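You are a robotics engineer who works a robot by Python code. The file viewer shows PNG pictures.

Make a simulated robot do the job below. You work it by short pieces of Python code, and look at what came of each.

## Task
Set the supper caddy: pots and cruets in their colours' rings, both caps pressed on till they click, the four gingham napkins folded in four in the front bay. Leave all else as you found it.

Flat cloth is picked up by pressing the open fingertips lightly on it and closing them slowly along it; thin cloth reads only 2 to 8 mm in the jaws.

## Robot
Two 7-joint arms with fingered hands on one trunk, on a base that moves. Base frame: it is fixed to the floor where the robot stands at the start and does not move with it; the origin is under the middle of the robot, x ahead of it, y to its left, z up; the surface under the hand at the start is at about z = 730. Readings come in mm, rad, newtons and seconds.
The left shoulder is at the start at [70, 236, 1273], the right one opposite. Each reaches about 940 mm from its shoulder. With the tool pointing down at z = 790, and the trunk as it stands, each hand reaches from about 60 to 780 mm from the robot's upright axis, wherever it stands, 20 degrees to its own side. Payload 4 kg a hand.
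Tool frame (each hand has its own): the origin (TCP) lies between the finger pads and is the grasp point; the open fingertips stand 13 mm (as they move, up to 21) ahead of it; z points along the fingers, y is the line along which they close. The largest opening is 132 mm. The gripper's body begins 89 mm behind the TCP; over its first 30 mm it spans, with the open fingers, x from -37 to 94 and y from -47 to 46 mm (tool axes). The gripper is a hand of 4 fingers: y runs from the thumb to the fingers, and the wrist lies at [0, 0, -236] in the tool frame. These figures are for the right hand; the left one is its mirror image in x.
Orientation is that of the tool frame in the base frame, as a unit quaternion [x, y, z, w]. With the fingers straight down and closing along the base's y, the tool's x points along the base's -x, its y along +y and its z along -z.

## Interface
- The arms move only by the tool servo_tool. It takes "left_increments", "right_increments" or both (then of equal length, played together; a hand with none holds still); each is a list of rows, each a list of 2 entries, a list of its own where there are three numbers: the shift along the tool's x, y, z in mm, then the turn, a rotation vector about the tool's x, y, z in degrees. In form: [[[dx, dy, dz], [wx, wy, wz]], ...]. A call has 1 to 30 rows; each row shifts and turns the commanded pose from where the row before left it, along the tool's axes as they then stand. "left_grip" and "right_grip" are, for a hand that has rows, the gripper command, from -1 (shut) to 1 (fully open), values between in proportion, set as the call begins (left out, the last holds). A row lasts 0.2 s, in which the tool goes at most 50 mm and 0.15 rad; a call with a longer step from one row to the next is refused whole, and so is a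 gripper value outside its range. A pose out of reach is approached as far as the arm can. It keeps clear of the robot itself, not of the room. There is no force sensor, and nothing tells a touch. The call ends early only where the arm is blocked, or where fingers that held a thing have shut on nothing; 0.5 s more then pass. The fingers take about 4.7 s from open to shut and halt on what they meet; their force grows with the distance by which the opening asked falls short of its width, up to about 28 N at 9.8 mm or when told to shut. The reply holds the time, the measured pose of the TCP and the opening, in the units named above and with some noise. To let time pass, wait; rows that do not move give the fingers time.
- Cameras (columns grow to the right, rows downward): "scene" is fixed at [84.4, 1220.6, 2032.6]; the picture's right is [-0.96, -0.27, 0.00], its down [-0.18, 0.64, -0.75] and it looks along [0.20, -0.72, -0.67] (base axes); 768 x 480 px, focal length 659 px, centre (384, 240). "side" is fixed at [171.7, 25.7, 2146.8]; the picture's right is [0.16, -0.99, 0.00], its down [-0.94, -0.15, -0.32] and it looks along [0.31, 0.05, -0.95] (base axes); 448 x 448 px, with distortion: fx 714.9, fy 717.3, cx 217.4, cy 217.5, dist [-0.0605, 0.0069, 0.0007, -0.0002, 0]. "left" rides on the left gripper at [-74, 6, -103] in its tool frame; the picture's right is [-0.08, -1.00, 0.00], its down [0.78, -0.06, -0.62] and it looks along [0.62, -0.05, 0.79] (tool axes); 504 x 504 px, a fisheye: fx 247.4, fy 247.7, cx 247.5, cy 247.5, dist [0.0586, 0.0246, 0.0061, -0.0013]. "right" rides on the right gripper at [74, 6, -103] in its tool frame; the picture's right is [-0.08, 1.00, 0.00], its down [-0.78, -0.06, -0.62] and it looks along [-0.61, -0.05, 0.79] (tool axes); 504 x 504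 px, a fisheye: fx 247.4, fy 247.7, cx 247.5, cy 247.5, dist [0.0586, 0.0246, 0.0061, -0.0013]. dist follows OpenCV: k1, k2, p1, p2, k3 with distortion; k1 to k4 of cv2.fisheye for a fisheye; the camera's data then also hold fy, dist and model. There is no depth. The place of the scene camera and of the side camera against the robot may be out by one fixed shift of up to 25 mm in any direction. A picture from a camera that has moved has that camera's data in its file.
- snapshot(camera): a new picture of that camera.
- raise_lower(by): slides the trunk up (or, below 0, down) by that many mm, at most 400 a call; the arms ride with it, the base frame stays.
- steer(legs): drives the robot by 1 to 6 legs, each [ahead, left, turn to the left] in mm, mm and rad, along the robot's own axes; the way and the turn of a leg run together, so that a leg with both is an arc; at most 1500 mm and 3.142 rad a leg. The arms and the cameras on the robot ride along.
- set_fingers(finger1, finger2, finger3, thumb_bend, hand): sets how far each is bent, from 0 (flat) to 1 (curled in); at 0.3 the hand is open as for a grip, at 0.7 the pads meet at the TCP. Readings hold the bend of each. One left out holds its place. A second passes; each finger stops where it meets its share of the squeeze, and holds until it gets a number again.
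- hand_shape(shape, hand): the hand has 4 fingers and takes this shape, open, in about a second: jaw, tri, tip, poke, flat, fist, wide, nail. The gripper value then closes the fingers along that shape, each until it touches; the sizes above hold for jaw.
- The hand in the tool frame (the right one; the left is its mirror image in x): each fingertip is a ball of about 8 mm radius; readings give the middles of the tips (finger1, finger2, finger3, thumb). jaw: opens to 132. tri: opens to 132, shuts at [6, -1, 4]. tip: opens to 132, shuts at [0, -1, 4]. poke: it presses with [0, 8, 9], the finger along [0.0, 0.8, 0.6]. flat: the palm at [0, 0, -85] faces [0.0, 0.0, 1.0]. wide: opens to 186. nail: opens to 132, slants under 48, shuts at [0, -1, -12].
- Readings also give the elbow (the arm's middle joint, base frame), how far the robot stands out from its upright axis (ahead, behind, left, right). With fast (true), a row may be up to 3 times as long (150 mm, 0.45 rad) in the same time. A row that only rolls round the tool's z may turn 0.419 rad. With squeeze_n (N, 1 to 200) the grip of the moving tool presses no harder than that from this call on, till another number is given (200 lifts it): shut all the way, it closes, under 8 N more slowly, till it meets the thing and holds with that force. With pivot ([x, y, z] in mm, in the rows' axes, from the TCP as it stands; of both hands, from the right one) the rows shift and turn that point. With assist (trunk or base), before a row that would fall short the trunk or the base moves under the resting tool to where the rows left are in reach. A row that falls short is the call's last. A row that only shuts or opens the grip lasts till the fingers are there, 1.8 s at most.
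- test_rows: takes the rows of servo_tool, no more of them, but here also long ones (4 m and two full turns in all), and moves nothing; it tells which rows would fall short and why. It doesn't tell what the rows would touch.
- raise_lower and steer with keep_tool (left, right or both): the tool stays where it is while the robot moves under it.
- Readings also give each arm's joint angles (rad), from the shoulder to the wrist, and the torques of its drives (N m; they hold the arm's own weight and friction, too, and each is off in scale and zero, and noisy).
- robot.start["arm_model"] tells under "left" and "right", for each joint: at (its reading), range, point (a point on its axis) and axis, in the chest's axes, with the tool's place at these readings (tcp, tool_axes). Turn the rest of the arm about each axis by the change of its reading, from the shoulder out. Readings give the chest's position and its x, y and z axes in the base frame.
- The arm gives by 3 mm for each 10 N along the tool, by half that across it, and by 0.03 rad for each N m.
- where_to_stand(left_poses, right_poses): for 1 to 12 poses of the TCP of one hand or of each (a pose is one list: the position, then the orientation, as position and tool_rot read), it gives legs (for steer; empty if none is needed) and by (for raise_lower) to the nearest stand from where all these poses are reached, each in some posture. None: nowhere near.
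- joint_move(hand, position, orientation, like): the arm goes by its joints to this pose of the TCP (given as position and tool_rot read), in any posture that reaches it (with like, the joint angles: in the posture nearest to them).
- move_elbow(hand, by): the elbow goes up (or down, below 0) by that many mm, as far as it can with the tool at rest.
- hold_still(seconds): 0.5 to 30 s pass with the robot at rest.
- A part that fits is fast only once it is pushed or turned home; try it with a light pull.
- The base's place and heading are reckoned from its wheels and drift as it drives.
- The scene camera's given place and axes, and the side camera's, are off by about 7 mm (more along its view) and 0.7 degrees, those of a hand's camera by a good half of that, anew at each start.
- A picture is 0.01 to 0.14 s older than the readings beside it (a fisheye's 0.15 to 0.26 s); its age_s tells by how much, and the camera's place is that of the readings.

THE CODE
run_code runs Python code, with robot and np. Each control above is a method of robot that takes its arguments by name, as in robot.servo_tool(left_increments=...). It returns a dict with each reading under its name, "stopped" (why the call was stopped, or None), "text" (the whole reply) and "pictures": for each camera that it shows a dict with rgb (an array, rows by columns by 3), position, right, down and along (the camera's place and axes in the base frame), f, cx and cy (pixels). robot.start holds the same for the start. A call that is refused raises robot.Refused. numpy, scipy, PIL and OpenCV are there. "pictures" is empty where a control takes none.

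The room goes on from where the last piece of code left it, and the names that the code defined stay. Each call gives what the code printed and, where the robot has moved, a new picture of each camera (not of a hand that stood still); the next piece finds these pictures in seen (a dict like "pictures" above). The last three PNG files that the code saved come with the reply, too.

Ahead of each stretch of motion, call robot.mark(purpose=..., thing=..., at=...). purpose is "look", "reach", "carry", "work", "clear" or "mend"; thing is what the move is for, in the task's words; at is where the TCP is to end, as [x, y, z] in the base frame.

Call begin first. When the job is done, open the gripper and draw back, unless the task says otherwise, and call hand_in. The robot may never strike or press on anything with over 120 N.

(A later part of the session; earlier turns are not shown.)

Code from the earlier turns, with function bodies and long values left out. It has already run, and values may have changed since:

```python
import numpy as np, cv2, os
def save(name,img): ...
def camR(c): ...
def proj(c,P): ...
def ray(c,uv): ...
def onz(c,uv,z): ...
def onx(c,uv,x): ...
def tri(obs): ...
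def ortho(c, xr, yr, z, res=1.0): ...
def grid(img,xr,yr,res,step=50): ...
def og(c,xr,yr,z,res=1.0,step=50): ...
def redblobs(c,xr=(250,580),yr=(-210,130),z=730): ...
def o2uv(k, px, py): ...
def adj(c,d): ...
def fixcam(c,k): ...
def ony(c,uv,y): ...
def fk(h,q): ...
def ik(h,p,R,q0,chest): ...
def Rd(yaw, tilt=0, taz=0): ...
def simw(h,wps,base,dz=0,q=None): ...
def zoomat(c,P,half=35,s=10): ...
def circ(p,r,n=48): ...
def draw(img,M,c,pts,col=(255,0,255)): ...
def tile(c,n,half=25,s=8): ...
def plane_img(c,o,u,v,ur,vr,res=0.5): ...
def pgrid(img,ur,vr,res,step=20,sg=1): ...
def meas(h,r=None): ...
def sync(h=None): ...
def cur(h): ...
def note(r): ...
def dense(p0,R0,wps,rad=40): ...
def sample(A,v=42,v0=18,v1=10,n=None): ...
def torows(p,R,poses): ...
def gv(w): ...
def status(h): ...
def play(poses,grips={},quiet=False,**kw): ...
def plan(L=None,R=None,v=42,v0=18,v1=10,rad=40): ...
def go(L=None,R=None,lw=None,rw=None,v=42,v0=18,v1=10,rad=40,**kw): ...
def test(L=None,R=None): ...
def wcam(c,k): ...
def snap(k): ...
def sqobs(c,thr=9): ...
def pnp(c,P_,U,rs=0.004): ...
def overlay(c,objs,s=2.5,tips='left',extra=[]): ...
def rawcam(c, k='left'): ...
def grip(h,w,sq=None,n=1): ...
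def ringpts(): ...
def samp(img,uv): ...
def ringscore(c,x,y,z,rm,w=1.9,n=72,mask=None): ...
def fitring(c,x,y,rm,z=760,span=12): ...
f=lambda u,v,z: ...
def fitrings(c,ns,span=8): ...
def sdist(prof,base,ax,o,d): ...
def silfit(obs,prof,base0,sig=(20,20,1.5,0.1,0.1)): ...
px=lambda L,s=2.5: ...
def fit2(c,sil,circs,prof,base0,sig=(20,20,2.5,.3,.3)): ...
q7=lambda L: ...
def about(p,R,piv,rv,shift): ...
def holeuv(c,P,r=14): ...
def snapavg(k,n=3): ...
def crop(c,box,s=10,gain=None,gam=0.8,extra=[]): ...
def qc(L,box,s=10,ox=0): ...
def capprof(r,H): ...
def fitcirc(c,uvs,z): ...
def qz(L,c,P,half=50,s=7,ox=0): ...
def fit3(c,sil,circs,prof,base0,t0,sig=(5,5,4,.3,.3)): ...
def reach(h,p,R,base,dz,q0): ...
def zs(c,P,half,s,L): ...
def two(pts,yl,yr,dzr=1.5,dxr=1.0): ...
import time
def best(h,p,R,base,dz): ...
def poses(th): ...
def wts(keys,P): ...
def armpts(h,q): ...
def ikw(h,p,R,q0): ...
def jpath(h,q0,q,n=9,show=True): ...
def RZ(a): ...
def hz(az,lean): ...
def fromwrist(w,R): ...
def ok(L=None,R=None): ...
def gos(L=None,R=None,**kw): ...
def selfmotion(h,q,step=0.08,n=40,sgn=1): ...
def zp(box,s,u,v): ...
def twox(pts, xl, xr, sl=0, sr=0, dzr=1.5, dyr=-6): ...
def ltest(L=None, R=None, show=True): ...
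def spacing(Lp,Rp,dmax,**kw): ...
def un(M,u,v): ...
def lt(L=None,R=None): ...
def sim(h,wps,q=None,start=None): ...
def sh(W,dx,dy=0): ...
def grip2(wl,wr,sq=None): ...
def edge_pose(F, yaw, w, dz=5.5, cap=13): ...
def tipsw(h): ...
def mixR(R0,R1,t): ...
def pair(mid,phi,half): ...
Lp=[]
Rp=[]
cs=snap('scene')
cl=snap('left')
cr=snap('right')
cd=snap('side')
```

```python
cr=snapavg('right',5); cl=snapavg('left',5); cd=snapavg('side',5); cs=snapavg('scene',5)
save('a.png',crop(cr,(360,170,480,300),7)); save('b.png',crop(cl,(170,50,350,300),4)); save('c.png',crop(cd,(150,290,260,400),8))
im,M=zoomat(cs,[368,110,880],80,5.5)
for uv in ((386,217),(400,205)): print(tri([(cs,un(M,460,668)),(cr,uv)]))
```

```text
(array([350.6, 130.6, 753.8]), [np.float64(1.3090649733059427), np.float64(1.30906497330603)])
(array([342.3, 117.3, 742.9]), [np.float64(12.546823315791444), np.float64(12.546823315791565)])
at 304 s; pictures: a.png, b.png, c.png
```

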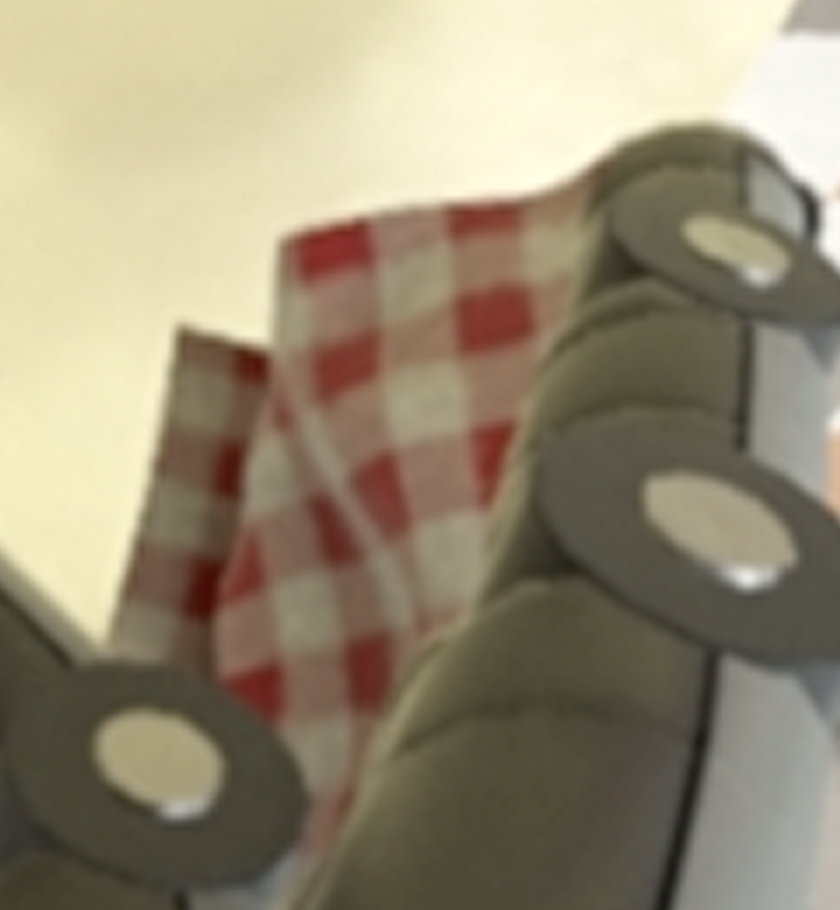

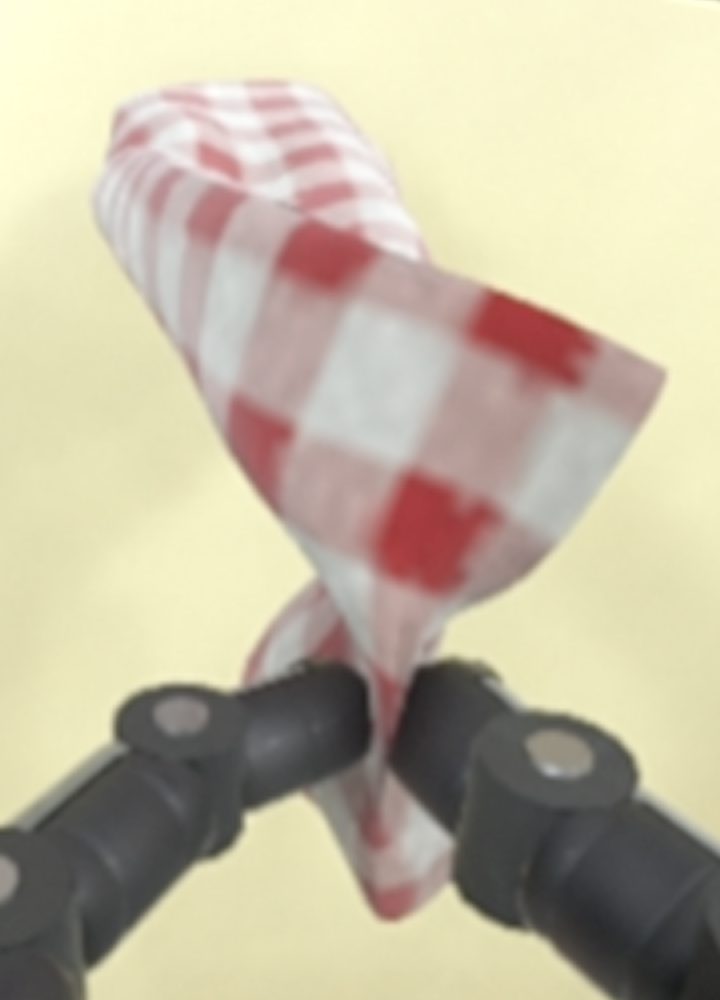

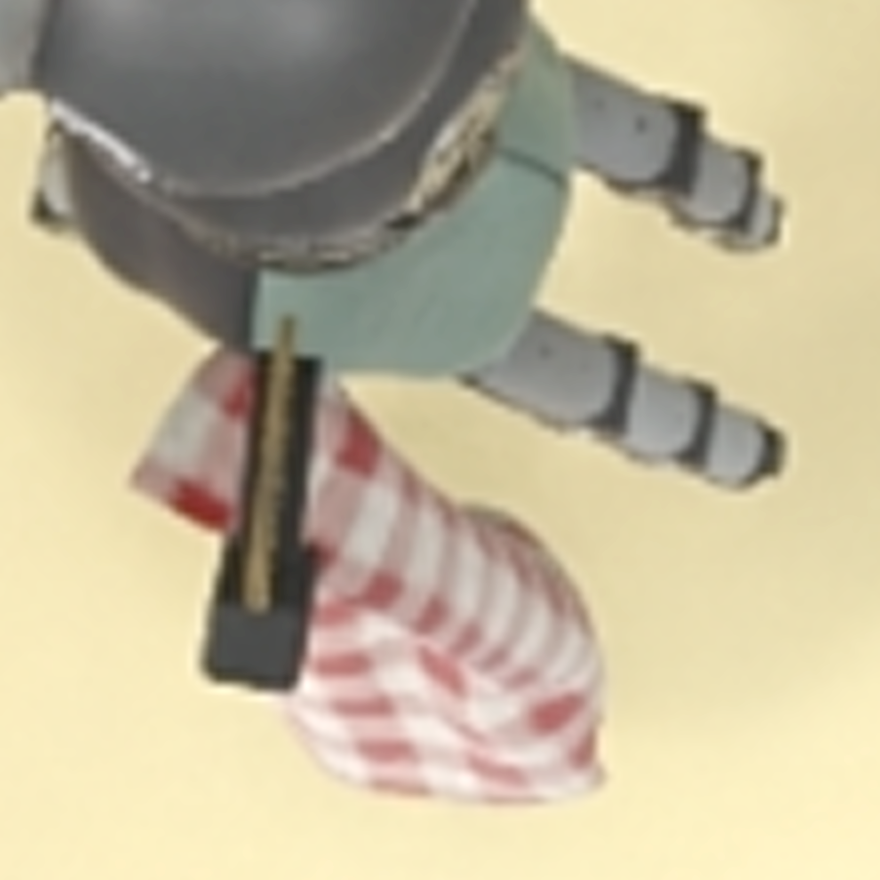

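```python
robot.mark(purpose='mend',thing='red napkin',at=[415,25,850])
RR=Rd(115,78,115)
gos(L=[((385,130,1105),Rd(115))],R=[((465,-50,885),Rd(100,55,95)),((415,25,858),RR)],rw=40,v=26,v0=8,v1=6)
time.sleep(3.5)
cs=snap('scene'); cl=snap('left'); cr=snap('right'); cd=snap('side')
save('a.png',zoomat(cs,[380,130,930],70,6)[0]); save('b.png',crop(cr,(130,80,370,320),3.5))
```

```text
left at [ 385.4  130.5 1105.2] off cmd [0.4 0.5 0.2] ang 0.1 w 0.0 bend [0.18, 0.73, 0.27, 0.66] q [2.07, -0.0, -1.8, 2.0, -1.14, 0.36, 0.89] elb [402.0, 411.0, 1513.0] t 307.7
right at [415.2  25.9 857.9] off cmd [ 0.2  0.9 -0.1] ang 0.1 w 38.4 bend [0.01, 0.58, 0.0, 0.58] q [1.09, 0.75, -2.14, 1.15, -0.28, 1.34, -1.23] elb [329.0, -244.0, 1211.0] t 307.7
at 309 s; pictures: scene, right, left, side, a.png, b.png
```

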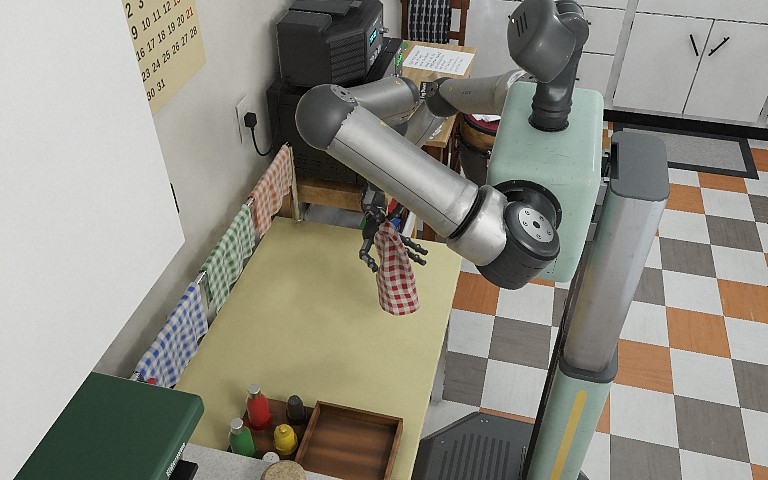

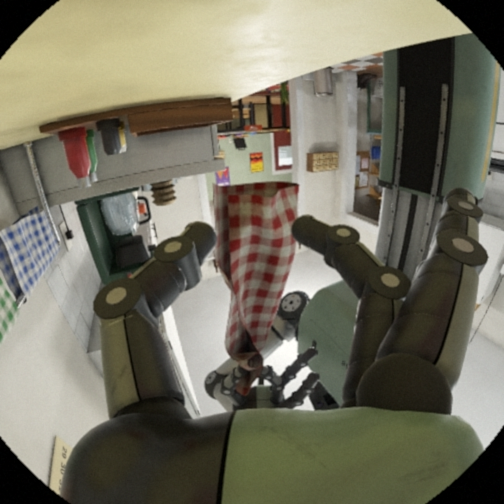

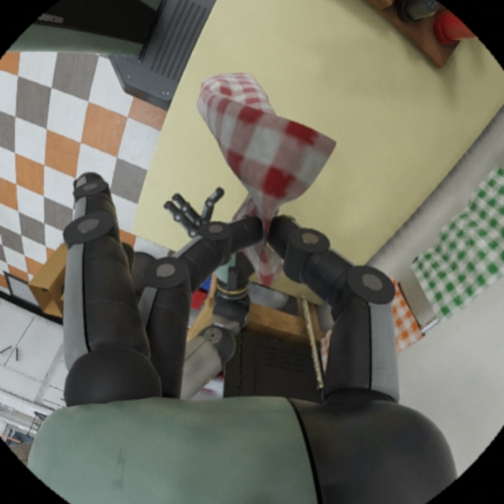

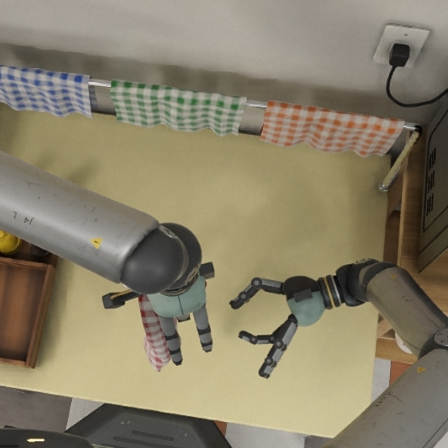

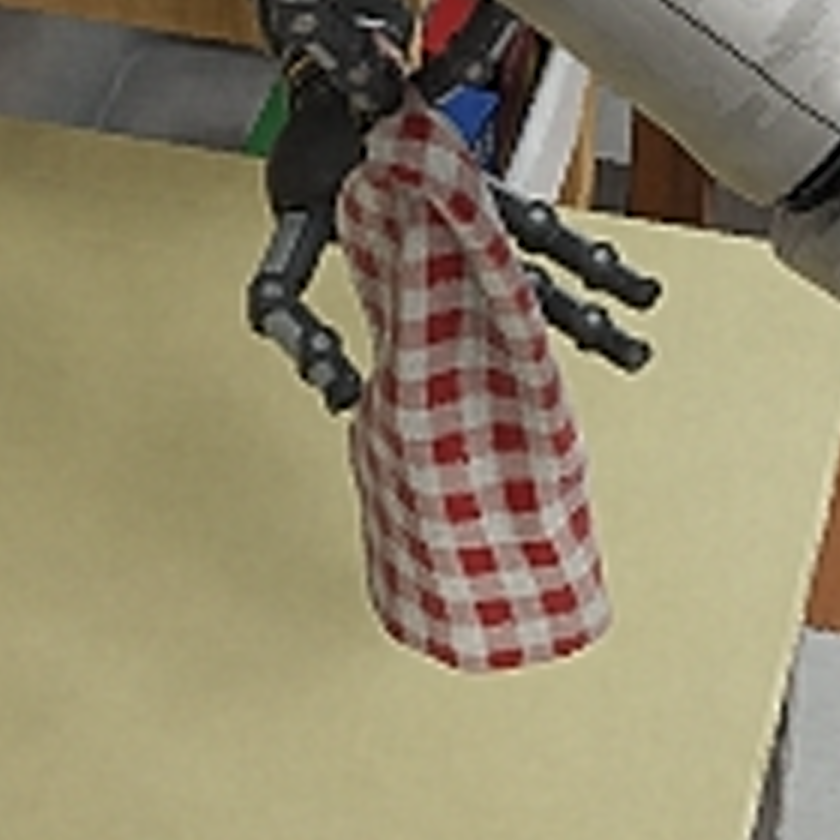

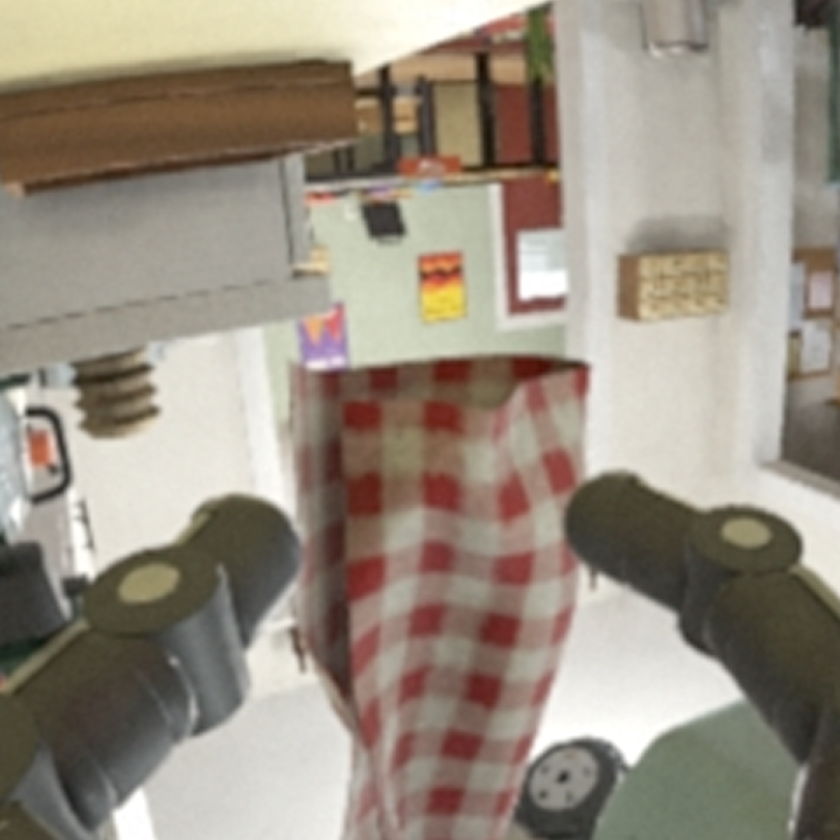

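```python
cr=snapavg('right',5); cs=snapavg('scene',5); cl=snapavg('left',5)
box=(200,165,320,285); save('a.png',crop(cr,box,8))
print(cr['position'])
# the lower layer's corner, carried along with the left hand
pL0=np.array([369.3,110.4,1012.]); rel=RZ(-65)@(np.array([350.6,130.6,753.8])-pL0); B0=meas('left')[0]+rel; print(B0,proj(cr,B0))
for name,uv in (('topcorner',(343,402)),('botcorner',(295,362)),('bend',(500,405)),('crease',(588,365))):
    u=zp((130,80),3.5,*uv); d=ray(cr,u); print(name,[ (cr['position']+d*s).round().tolist() for s in (150,175,200,225,250)])
# depth of the flap's edge from the pitch of its red cells
us=[zp((130,80),3.5,*uv) for uv in ((345,402),(347,482),(349,560),(352,622))]
ds=[ray(cr,u) for u in us]
for s in (150,175,200,225):
    P0=cr['position']+ds[0]*s; hd=np.linalg.norm((P0-cr['position'])[:2]); zs_=[cr['position'][2]+d[2]*hd/np.linalg.norm(d[:2]) for d in ds]; print(s,np.diff(zs_).round(1))
```

```text
[459.3 -81.4 806.8]
[395.8 156.  847. ] [[211.8 179.2]]
topcorner [[413.0, 57.0, 841.0], [406.0, 80.0, 847.0], [398.0, 103.0, 853.0], [390.0, 126.0, 858.0], [383.0, 150.0, 864.0]]
botcorner [[420.0, 61.0, 834.0], [413.0, 85.0, 838.0], [407.0, 108.0, 843.0], [400.0, 132.0, 847.0], [394.0, 156.0, 852.0]]
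bend [[389.0, 46.0, 844.0], [377.0, 67.0, 850.0], [366.0, 88.0, 856.0], [354.0, 110.0, 862.0], [342.0, 131.0, 868.0]]
crease [[375.0, 39.0, 837.0], [361.0, 59.0, 842.0], [348.0, 79.0, 847.0], [334.0, 100.0, 852.0], [320.0, 120.0, 857.0]]
150 [14.4 15.  12.8]
175 [16.9 17.5 15. ]
200 [19.3 20.  17.1]
225 [21.7 22.5 19.3]
at 309 s; pictures: a.png
```

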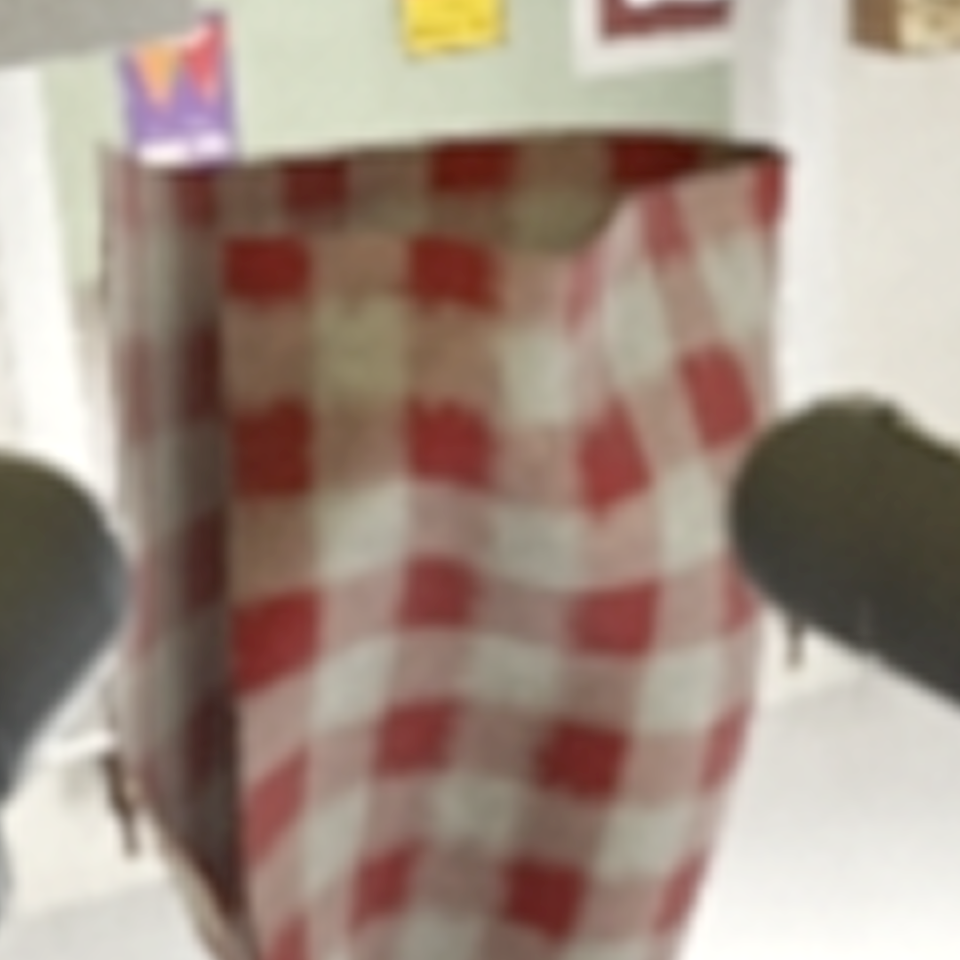

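```python
robot.mark(purpose='carry',thing='red napkin',at=[366,382,797])
gos(L=[((392,30,1015),Rd(115))],R=[((470,-60,880),Rd(100,55,95)),((540,-130,930),Rd(90,30,50))],v=26,v0=8,v1=8)
gos(L=[((386,90,968),Rd(122)),((375,220,880),Rd(155)),((367,330,817),Rd(180)),((366,382,797),Rd(180))],v=22,v0=10,v1=8)
cs=snapavg('scene'); cl=snapavg('left'); cr=snapavg('right'); cd=snapavg('side')
save('a.png',og(cs,(260,480),(100,440),732,0.4,step=20)); save('b.png',og(cl,(260,480),(100,440),732,0.4,step=20)); save('c.png',og(cd,(260,480),(100,440),732,0.4,step=20))
```

```text
left at [ 393.1   30.6 1015.1] off cmd [1.1 0.6 0.1] ang 0.3 w 0.0 bend [0.18, 0.73, 0.27, 0.66] q [1.9, -0.33, -1.94, 1.63, -1.07, 0.28, 0.84] elb [400.0, 304.0, 1446.0] t 313.1
right at [ 540.3 -129.1  930. ] off cmd [0.3 0.9 0. ] ang 0.1 w 38.4 bend [0.01, 0.58, 0.0, 0.58] q [1.6, 1.3, -2.11, 1.88, -0.58, 0.03, -1.05] elb [214.0, -356.0, 1341.0] t 313.1
left at [366.6 382.6 796.3] off cmd [ 0.6  0.6 -0.7] ang 0.2 w 0.0 bend [0.18, 0.73, 0.27, 0.66] q [1.33, 0.64, -2.18, 2.0, -0.93, -0.48, 1.26] elb [374.0, 630.0, 1266.0] t 318.1
at 318 s; pictures: scene, right, left, side, a.png, b.png, c.png
```

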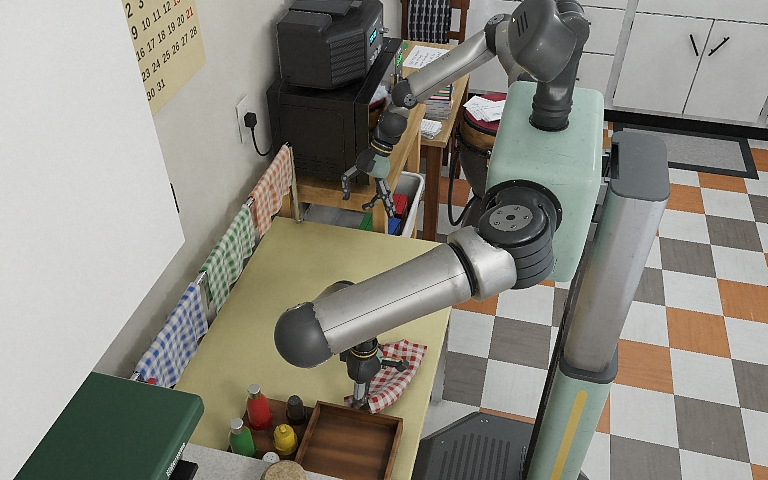

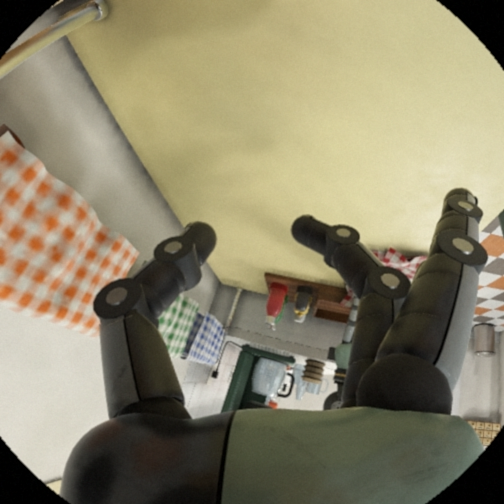

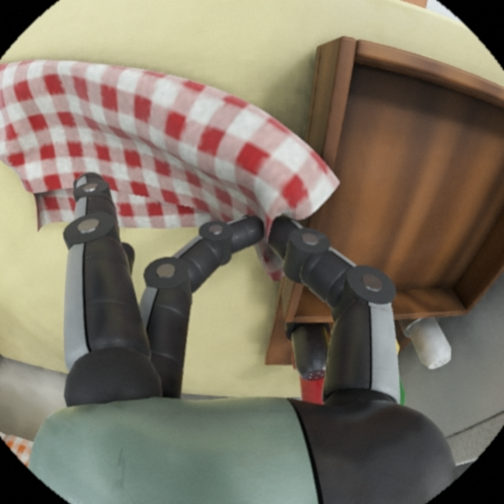

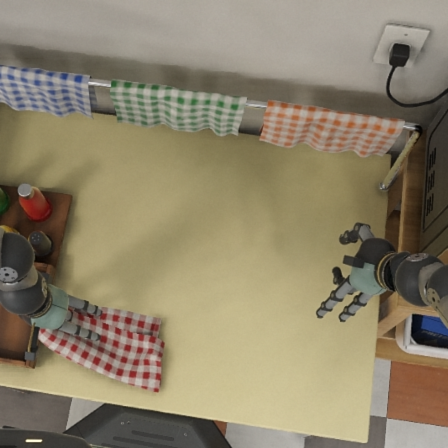

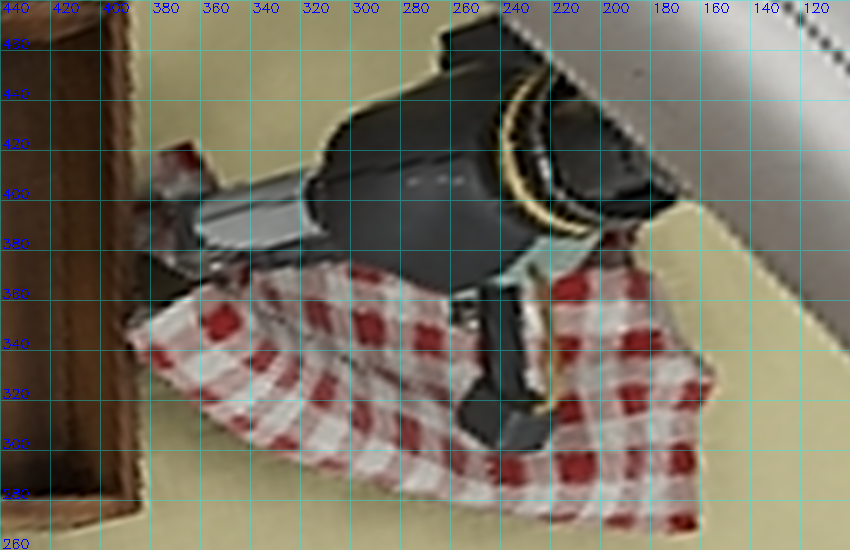

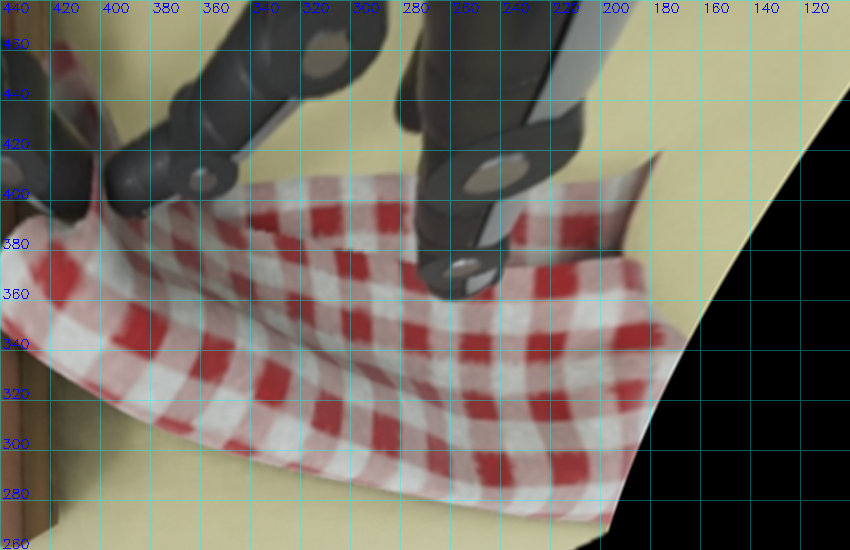

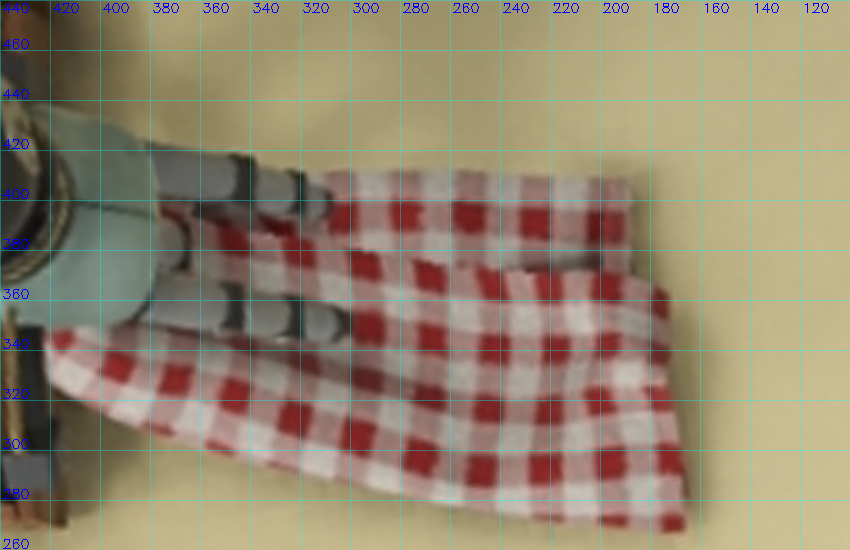

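```python
robot.mark(purpose='mend',thing='red napkin',at=[350,206,744])
gos(R=[((430,40,880),Rd(135,15,70)),((352,185,790),Rd(180,5,90))],rw=32)
tipsw('right')
cr=snapavg('right'); cs=snapavg('scene')
save('a.png',og(cr,(260,440),(130,310),732,0.22,step=20)); save('b.png',crop(cr,(110,80,390,360),3))
```

```text
right at [353.5 186.  789.3] off cmd [ 1.5  1.  -0.7] ang 0.3 w 32.0 bend [0.01, 0.6, 0.02, 0.6] q [1.35, 0.16, -2.23, 1.86, -0.86, -0.4, -1.52] elb [430.0, -58.0, 1259.0] t 321.9
tool [ 0.7 23.6  5.4] [  0.5 -25.8   3.6] world F [354.1 162.9 781.9] T [354.  212.  787.9]
at 322 s; pictures: scene, right, side, a.png, b.png
```

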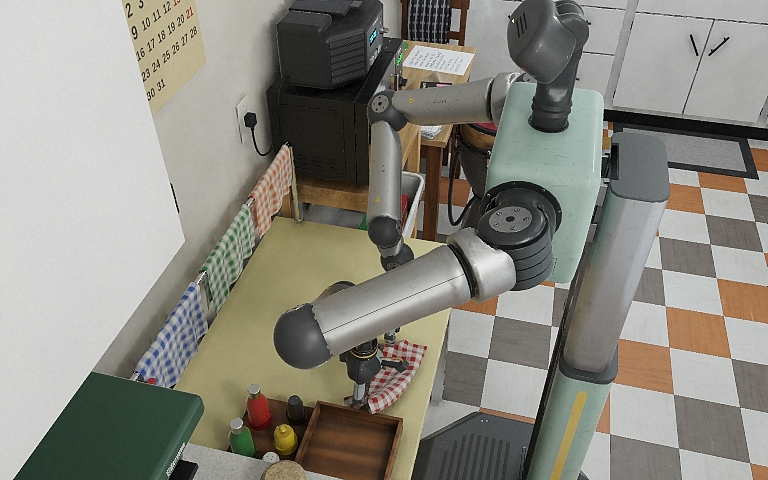

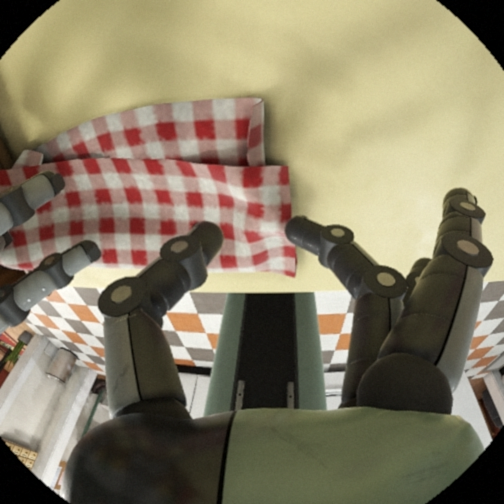

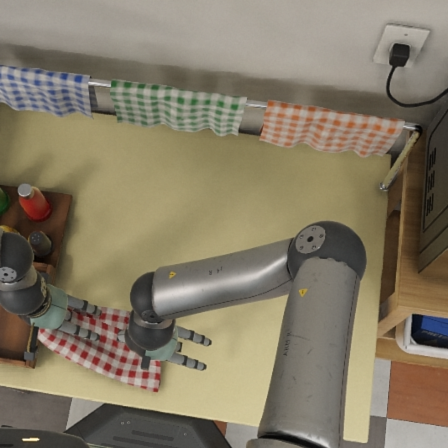

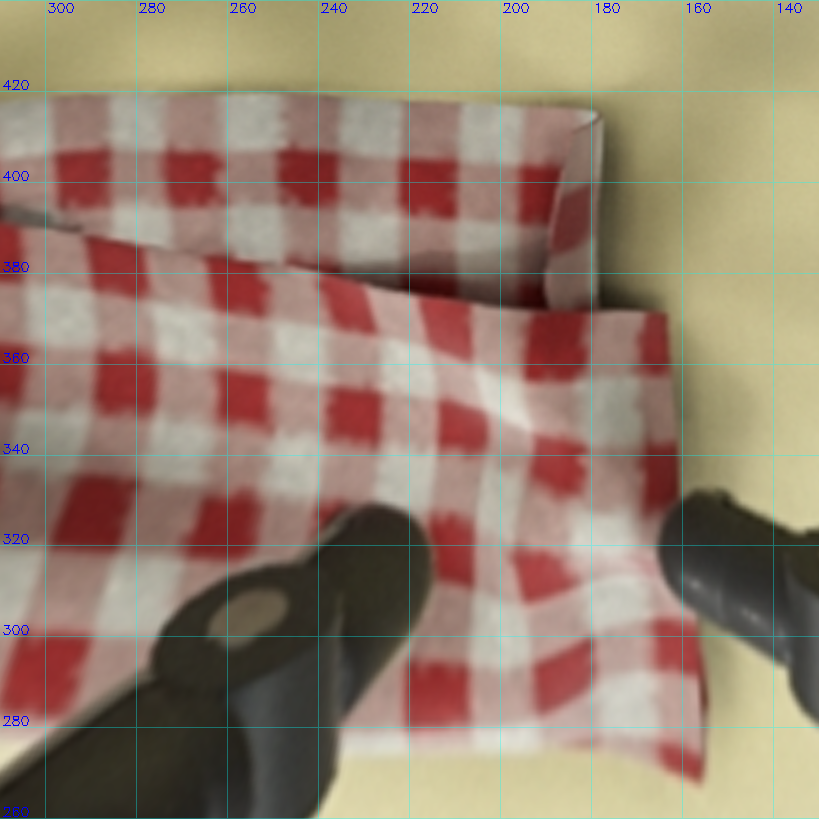

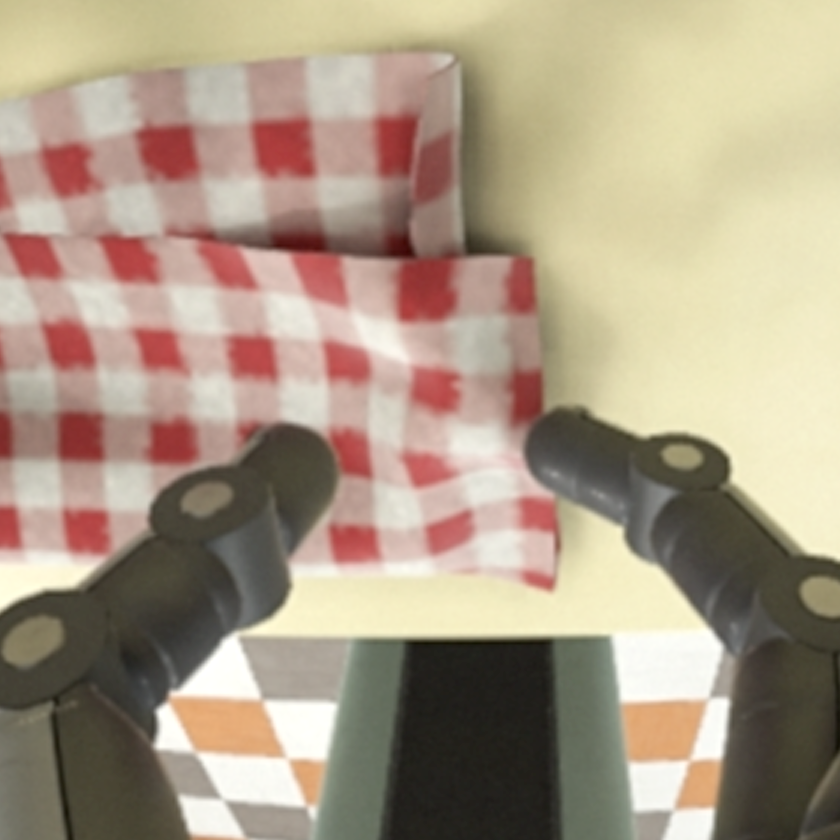

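```python
gos(R=[((356,220,756),Rd(180)),((356,220,741.5),Rd(180))],v=16,v0=10,v1=4)
tipsw('right')
grip('right',0,12); tipsw('right')
cr=snap('right'); save('a.png',crop(cr,(110,80,390,360),3))
```

```text
right at [357.  220.5 743.6] off cmd [1.  0.5 2.1] ang 0.3 w 33.2 bend [0.01, 0.61, 0.02, 0.6] q [1.25, -0.03, -2.24, 1.6, -0.92, -0.34, -1.51] elb [417.0, 7.0, 1224.0] t 323.3
tool [ 0.7 23.6  5.4] [ -0.5 -25.1   3.2] world F [357.7 196.9 738.3] T [356.6 245.6 740.3]
right grip -> 0.4 [0.09, 0.7, 0.13, 0.7] None t 326.0
tool [0.3 6.2 5. ] [-0.3 -8.1  3.4] world F [357.4 216.8 738.8] T [356.8 231.1 740.4]
at 326 s; pictures: scene, right, side, a.png
```

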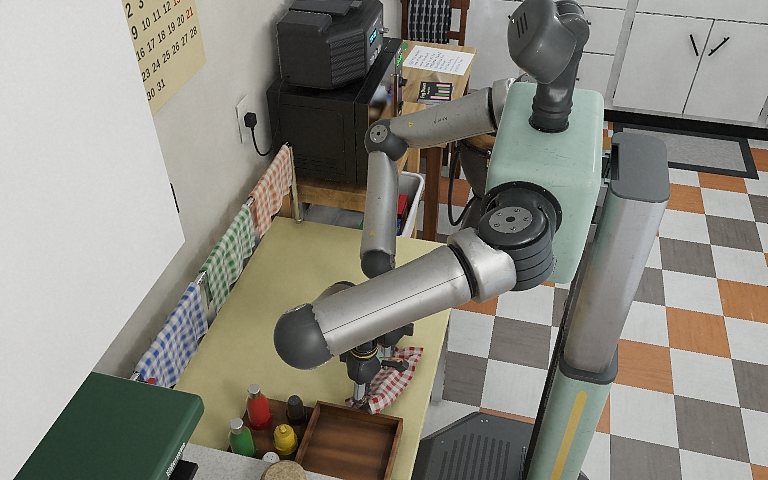

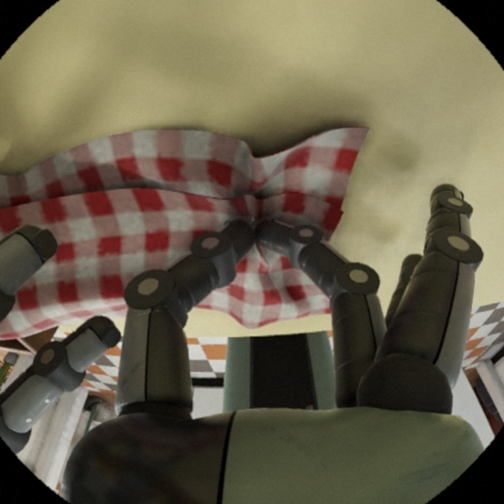

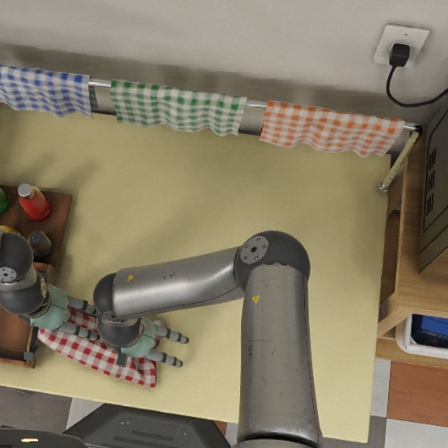

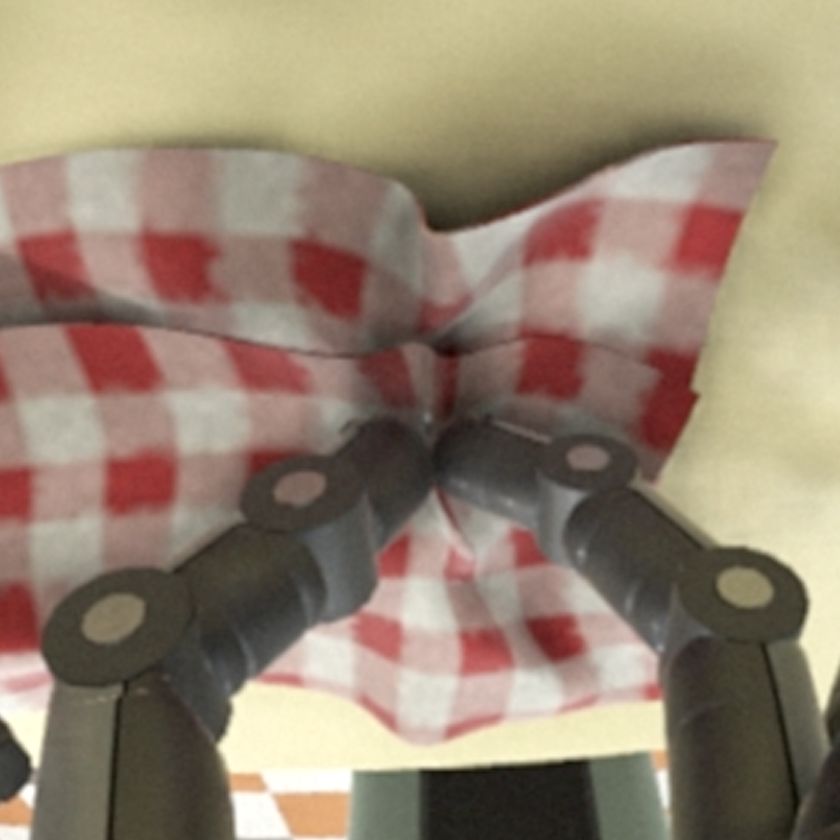

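```python
import inspect
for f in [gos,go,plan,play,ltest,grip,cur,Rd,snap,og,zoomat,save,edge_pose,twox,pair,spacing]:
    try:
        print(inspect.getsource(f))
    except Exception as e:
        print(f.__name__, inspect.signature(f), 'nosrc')
status()
```

```text
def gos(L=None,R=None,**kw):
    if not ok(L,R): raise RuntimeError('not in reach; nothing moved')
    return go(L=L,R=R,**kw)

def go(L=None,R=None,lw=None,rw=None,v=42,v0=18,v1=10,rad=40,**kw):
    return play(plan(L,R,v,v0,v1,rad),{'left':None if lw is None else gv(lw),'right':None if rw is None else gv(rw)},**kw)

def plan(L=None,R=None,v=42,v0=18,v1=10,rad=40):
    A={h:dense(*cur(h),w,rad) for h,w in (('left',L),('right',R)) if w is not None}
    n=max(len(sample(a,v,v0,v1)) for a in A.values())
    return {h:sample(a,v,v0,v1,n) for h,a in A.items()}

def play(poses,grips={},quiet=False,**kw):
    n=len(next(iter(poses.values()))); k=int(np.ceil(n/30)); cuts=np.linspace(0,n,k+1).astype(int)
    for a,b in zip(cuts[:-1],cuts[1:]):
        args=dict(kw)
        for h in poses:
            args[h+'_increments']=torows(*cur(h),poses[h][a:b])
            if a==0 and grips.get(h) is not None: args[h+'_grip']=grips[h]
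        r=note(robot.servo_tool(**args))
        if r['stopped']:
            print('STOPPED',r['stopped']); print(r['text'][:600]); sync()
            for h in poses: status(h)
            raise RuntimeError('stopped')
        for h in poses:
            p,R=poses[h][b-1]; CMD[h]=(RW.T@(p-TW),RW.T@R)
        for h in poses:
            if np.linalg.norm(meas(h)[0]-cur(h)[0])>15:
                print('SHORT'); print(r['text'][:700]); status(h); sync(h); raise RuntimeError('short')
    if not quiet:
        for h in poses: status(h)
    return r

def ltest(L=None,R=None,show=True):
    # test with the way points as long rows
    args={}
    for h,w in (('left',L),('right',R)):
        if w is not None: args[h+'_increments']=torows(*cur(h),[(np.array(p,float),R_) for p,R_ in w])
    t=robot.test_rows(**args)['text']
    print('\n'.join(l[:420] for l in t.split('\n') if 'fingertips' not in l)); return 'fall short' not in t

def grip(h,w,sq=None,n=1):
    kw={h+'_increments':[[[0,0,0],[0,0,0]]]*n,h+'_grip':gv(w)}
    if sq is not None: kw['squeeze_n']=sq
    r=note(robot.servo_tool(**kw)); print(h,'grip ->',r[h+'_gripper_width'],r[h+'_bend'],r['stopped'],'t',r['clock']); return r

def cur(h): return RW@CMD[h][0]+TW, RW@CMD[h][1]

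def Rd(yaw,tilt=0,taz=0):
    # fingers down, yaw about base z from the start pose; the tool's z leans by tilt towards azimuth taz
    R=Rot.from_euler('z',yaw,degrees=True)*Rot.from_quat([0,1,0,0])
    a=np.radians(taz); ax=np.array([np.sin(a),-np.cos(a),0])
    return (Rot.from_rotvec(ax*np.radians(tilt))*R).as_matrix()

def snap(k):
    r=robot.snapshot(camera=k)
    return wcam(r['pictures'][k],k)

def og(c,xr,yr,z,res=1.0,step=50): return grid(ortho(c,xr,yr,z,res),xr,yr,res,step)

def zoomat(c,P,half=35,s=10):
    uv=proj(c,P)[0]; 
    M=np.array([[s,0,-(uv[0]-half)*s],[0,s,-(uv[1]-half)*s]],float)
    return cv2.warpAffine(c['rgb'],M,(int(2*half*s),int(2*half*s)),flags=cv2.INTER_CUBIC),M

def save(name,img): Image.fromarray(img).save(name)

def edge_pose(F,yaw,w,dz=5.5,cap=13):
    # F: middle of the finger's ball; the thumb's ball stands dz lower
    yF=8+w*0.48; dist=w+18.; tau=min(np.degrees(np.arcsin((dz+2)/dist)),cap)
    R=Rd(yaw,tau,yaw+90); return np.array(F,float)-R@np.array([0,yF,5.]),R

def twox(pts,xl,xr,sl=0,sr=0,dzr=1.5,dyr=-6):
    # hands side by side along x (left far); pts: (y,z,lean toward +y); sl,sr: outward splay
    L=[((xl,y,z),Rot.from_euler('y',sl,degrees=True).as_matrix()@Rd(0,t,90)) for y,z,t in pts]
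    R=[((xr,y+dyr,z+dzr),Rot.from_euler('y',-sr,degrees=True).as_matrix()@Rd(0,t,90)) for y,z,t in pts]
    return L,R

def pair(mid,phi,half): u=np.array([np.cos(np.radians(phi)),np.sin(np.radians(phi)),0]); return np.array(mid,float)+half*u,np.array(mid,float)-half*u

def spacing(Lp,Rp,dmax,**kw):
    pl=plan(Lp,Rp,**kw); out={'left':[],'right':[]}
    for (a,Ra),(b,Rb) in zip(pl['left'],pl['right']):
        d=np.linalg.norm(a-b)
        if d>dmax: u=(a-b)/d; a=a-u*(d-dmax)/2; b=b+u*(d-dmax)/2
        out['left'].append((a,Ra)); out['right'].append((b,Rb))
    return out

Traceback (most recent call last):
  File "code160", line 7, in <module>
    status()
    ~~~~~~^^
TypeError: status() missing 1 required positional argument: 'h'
at 326 s; pictures: none, as the robot has not moved
```

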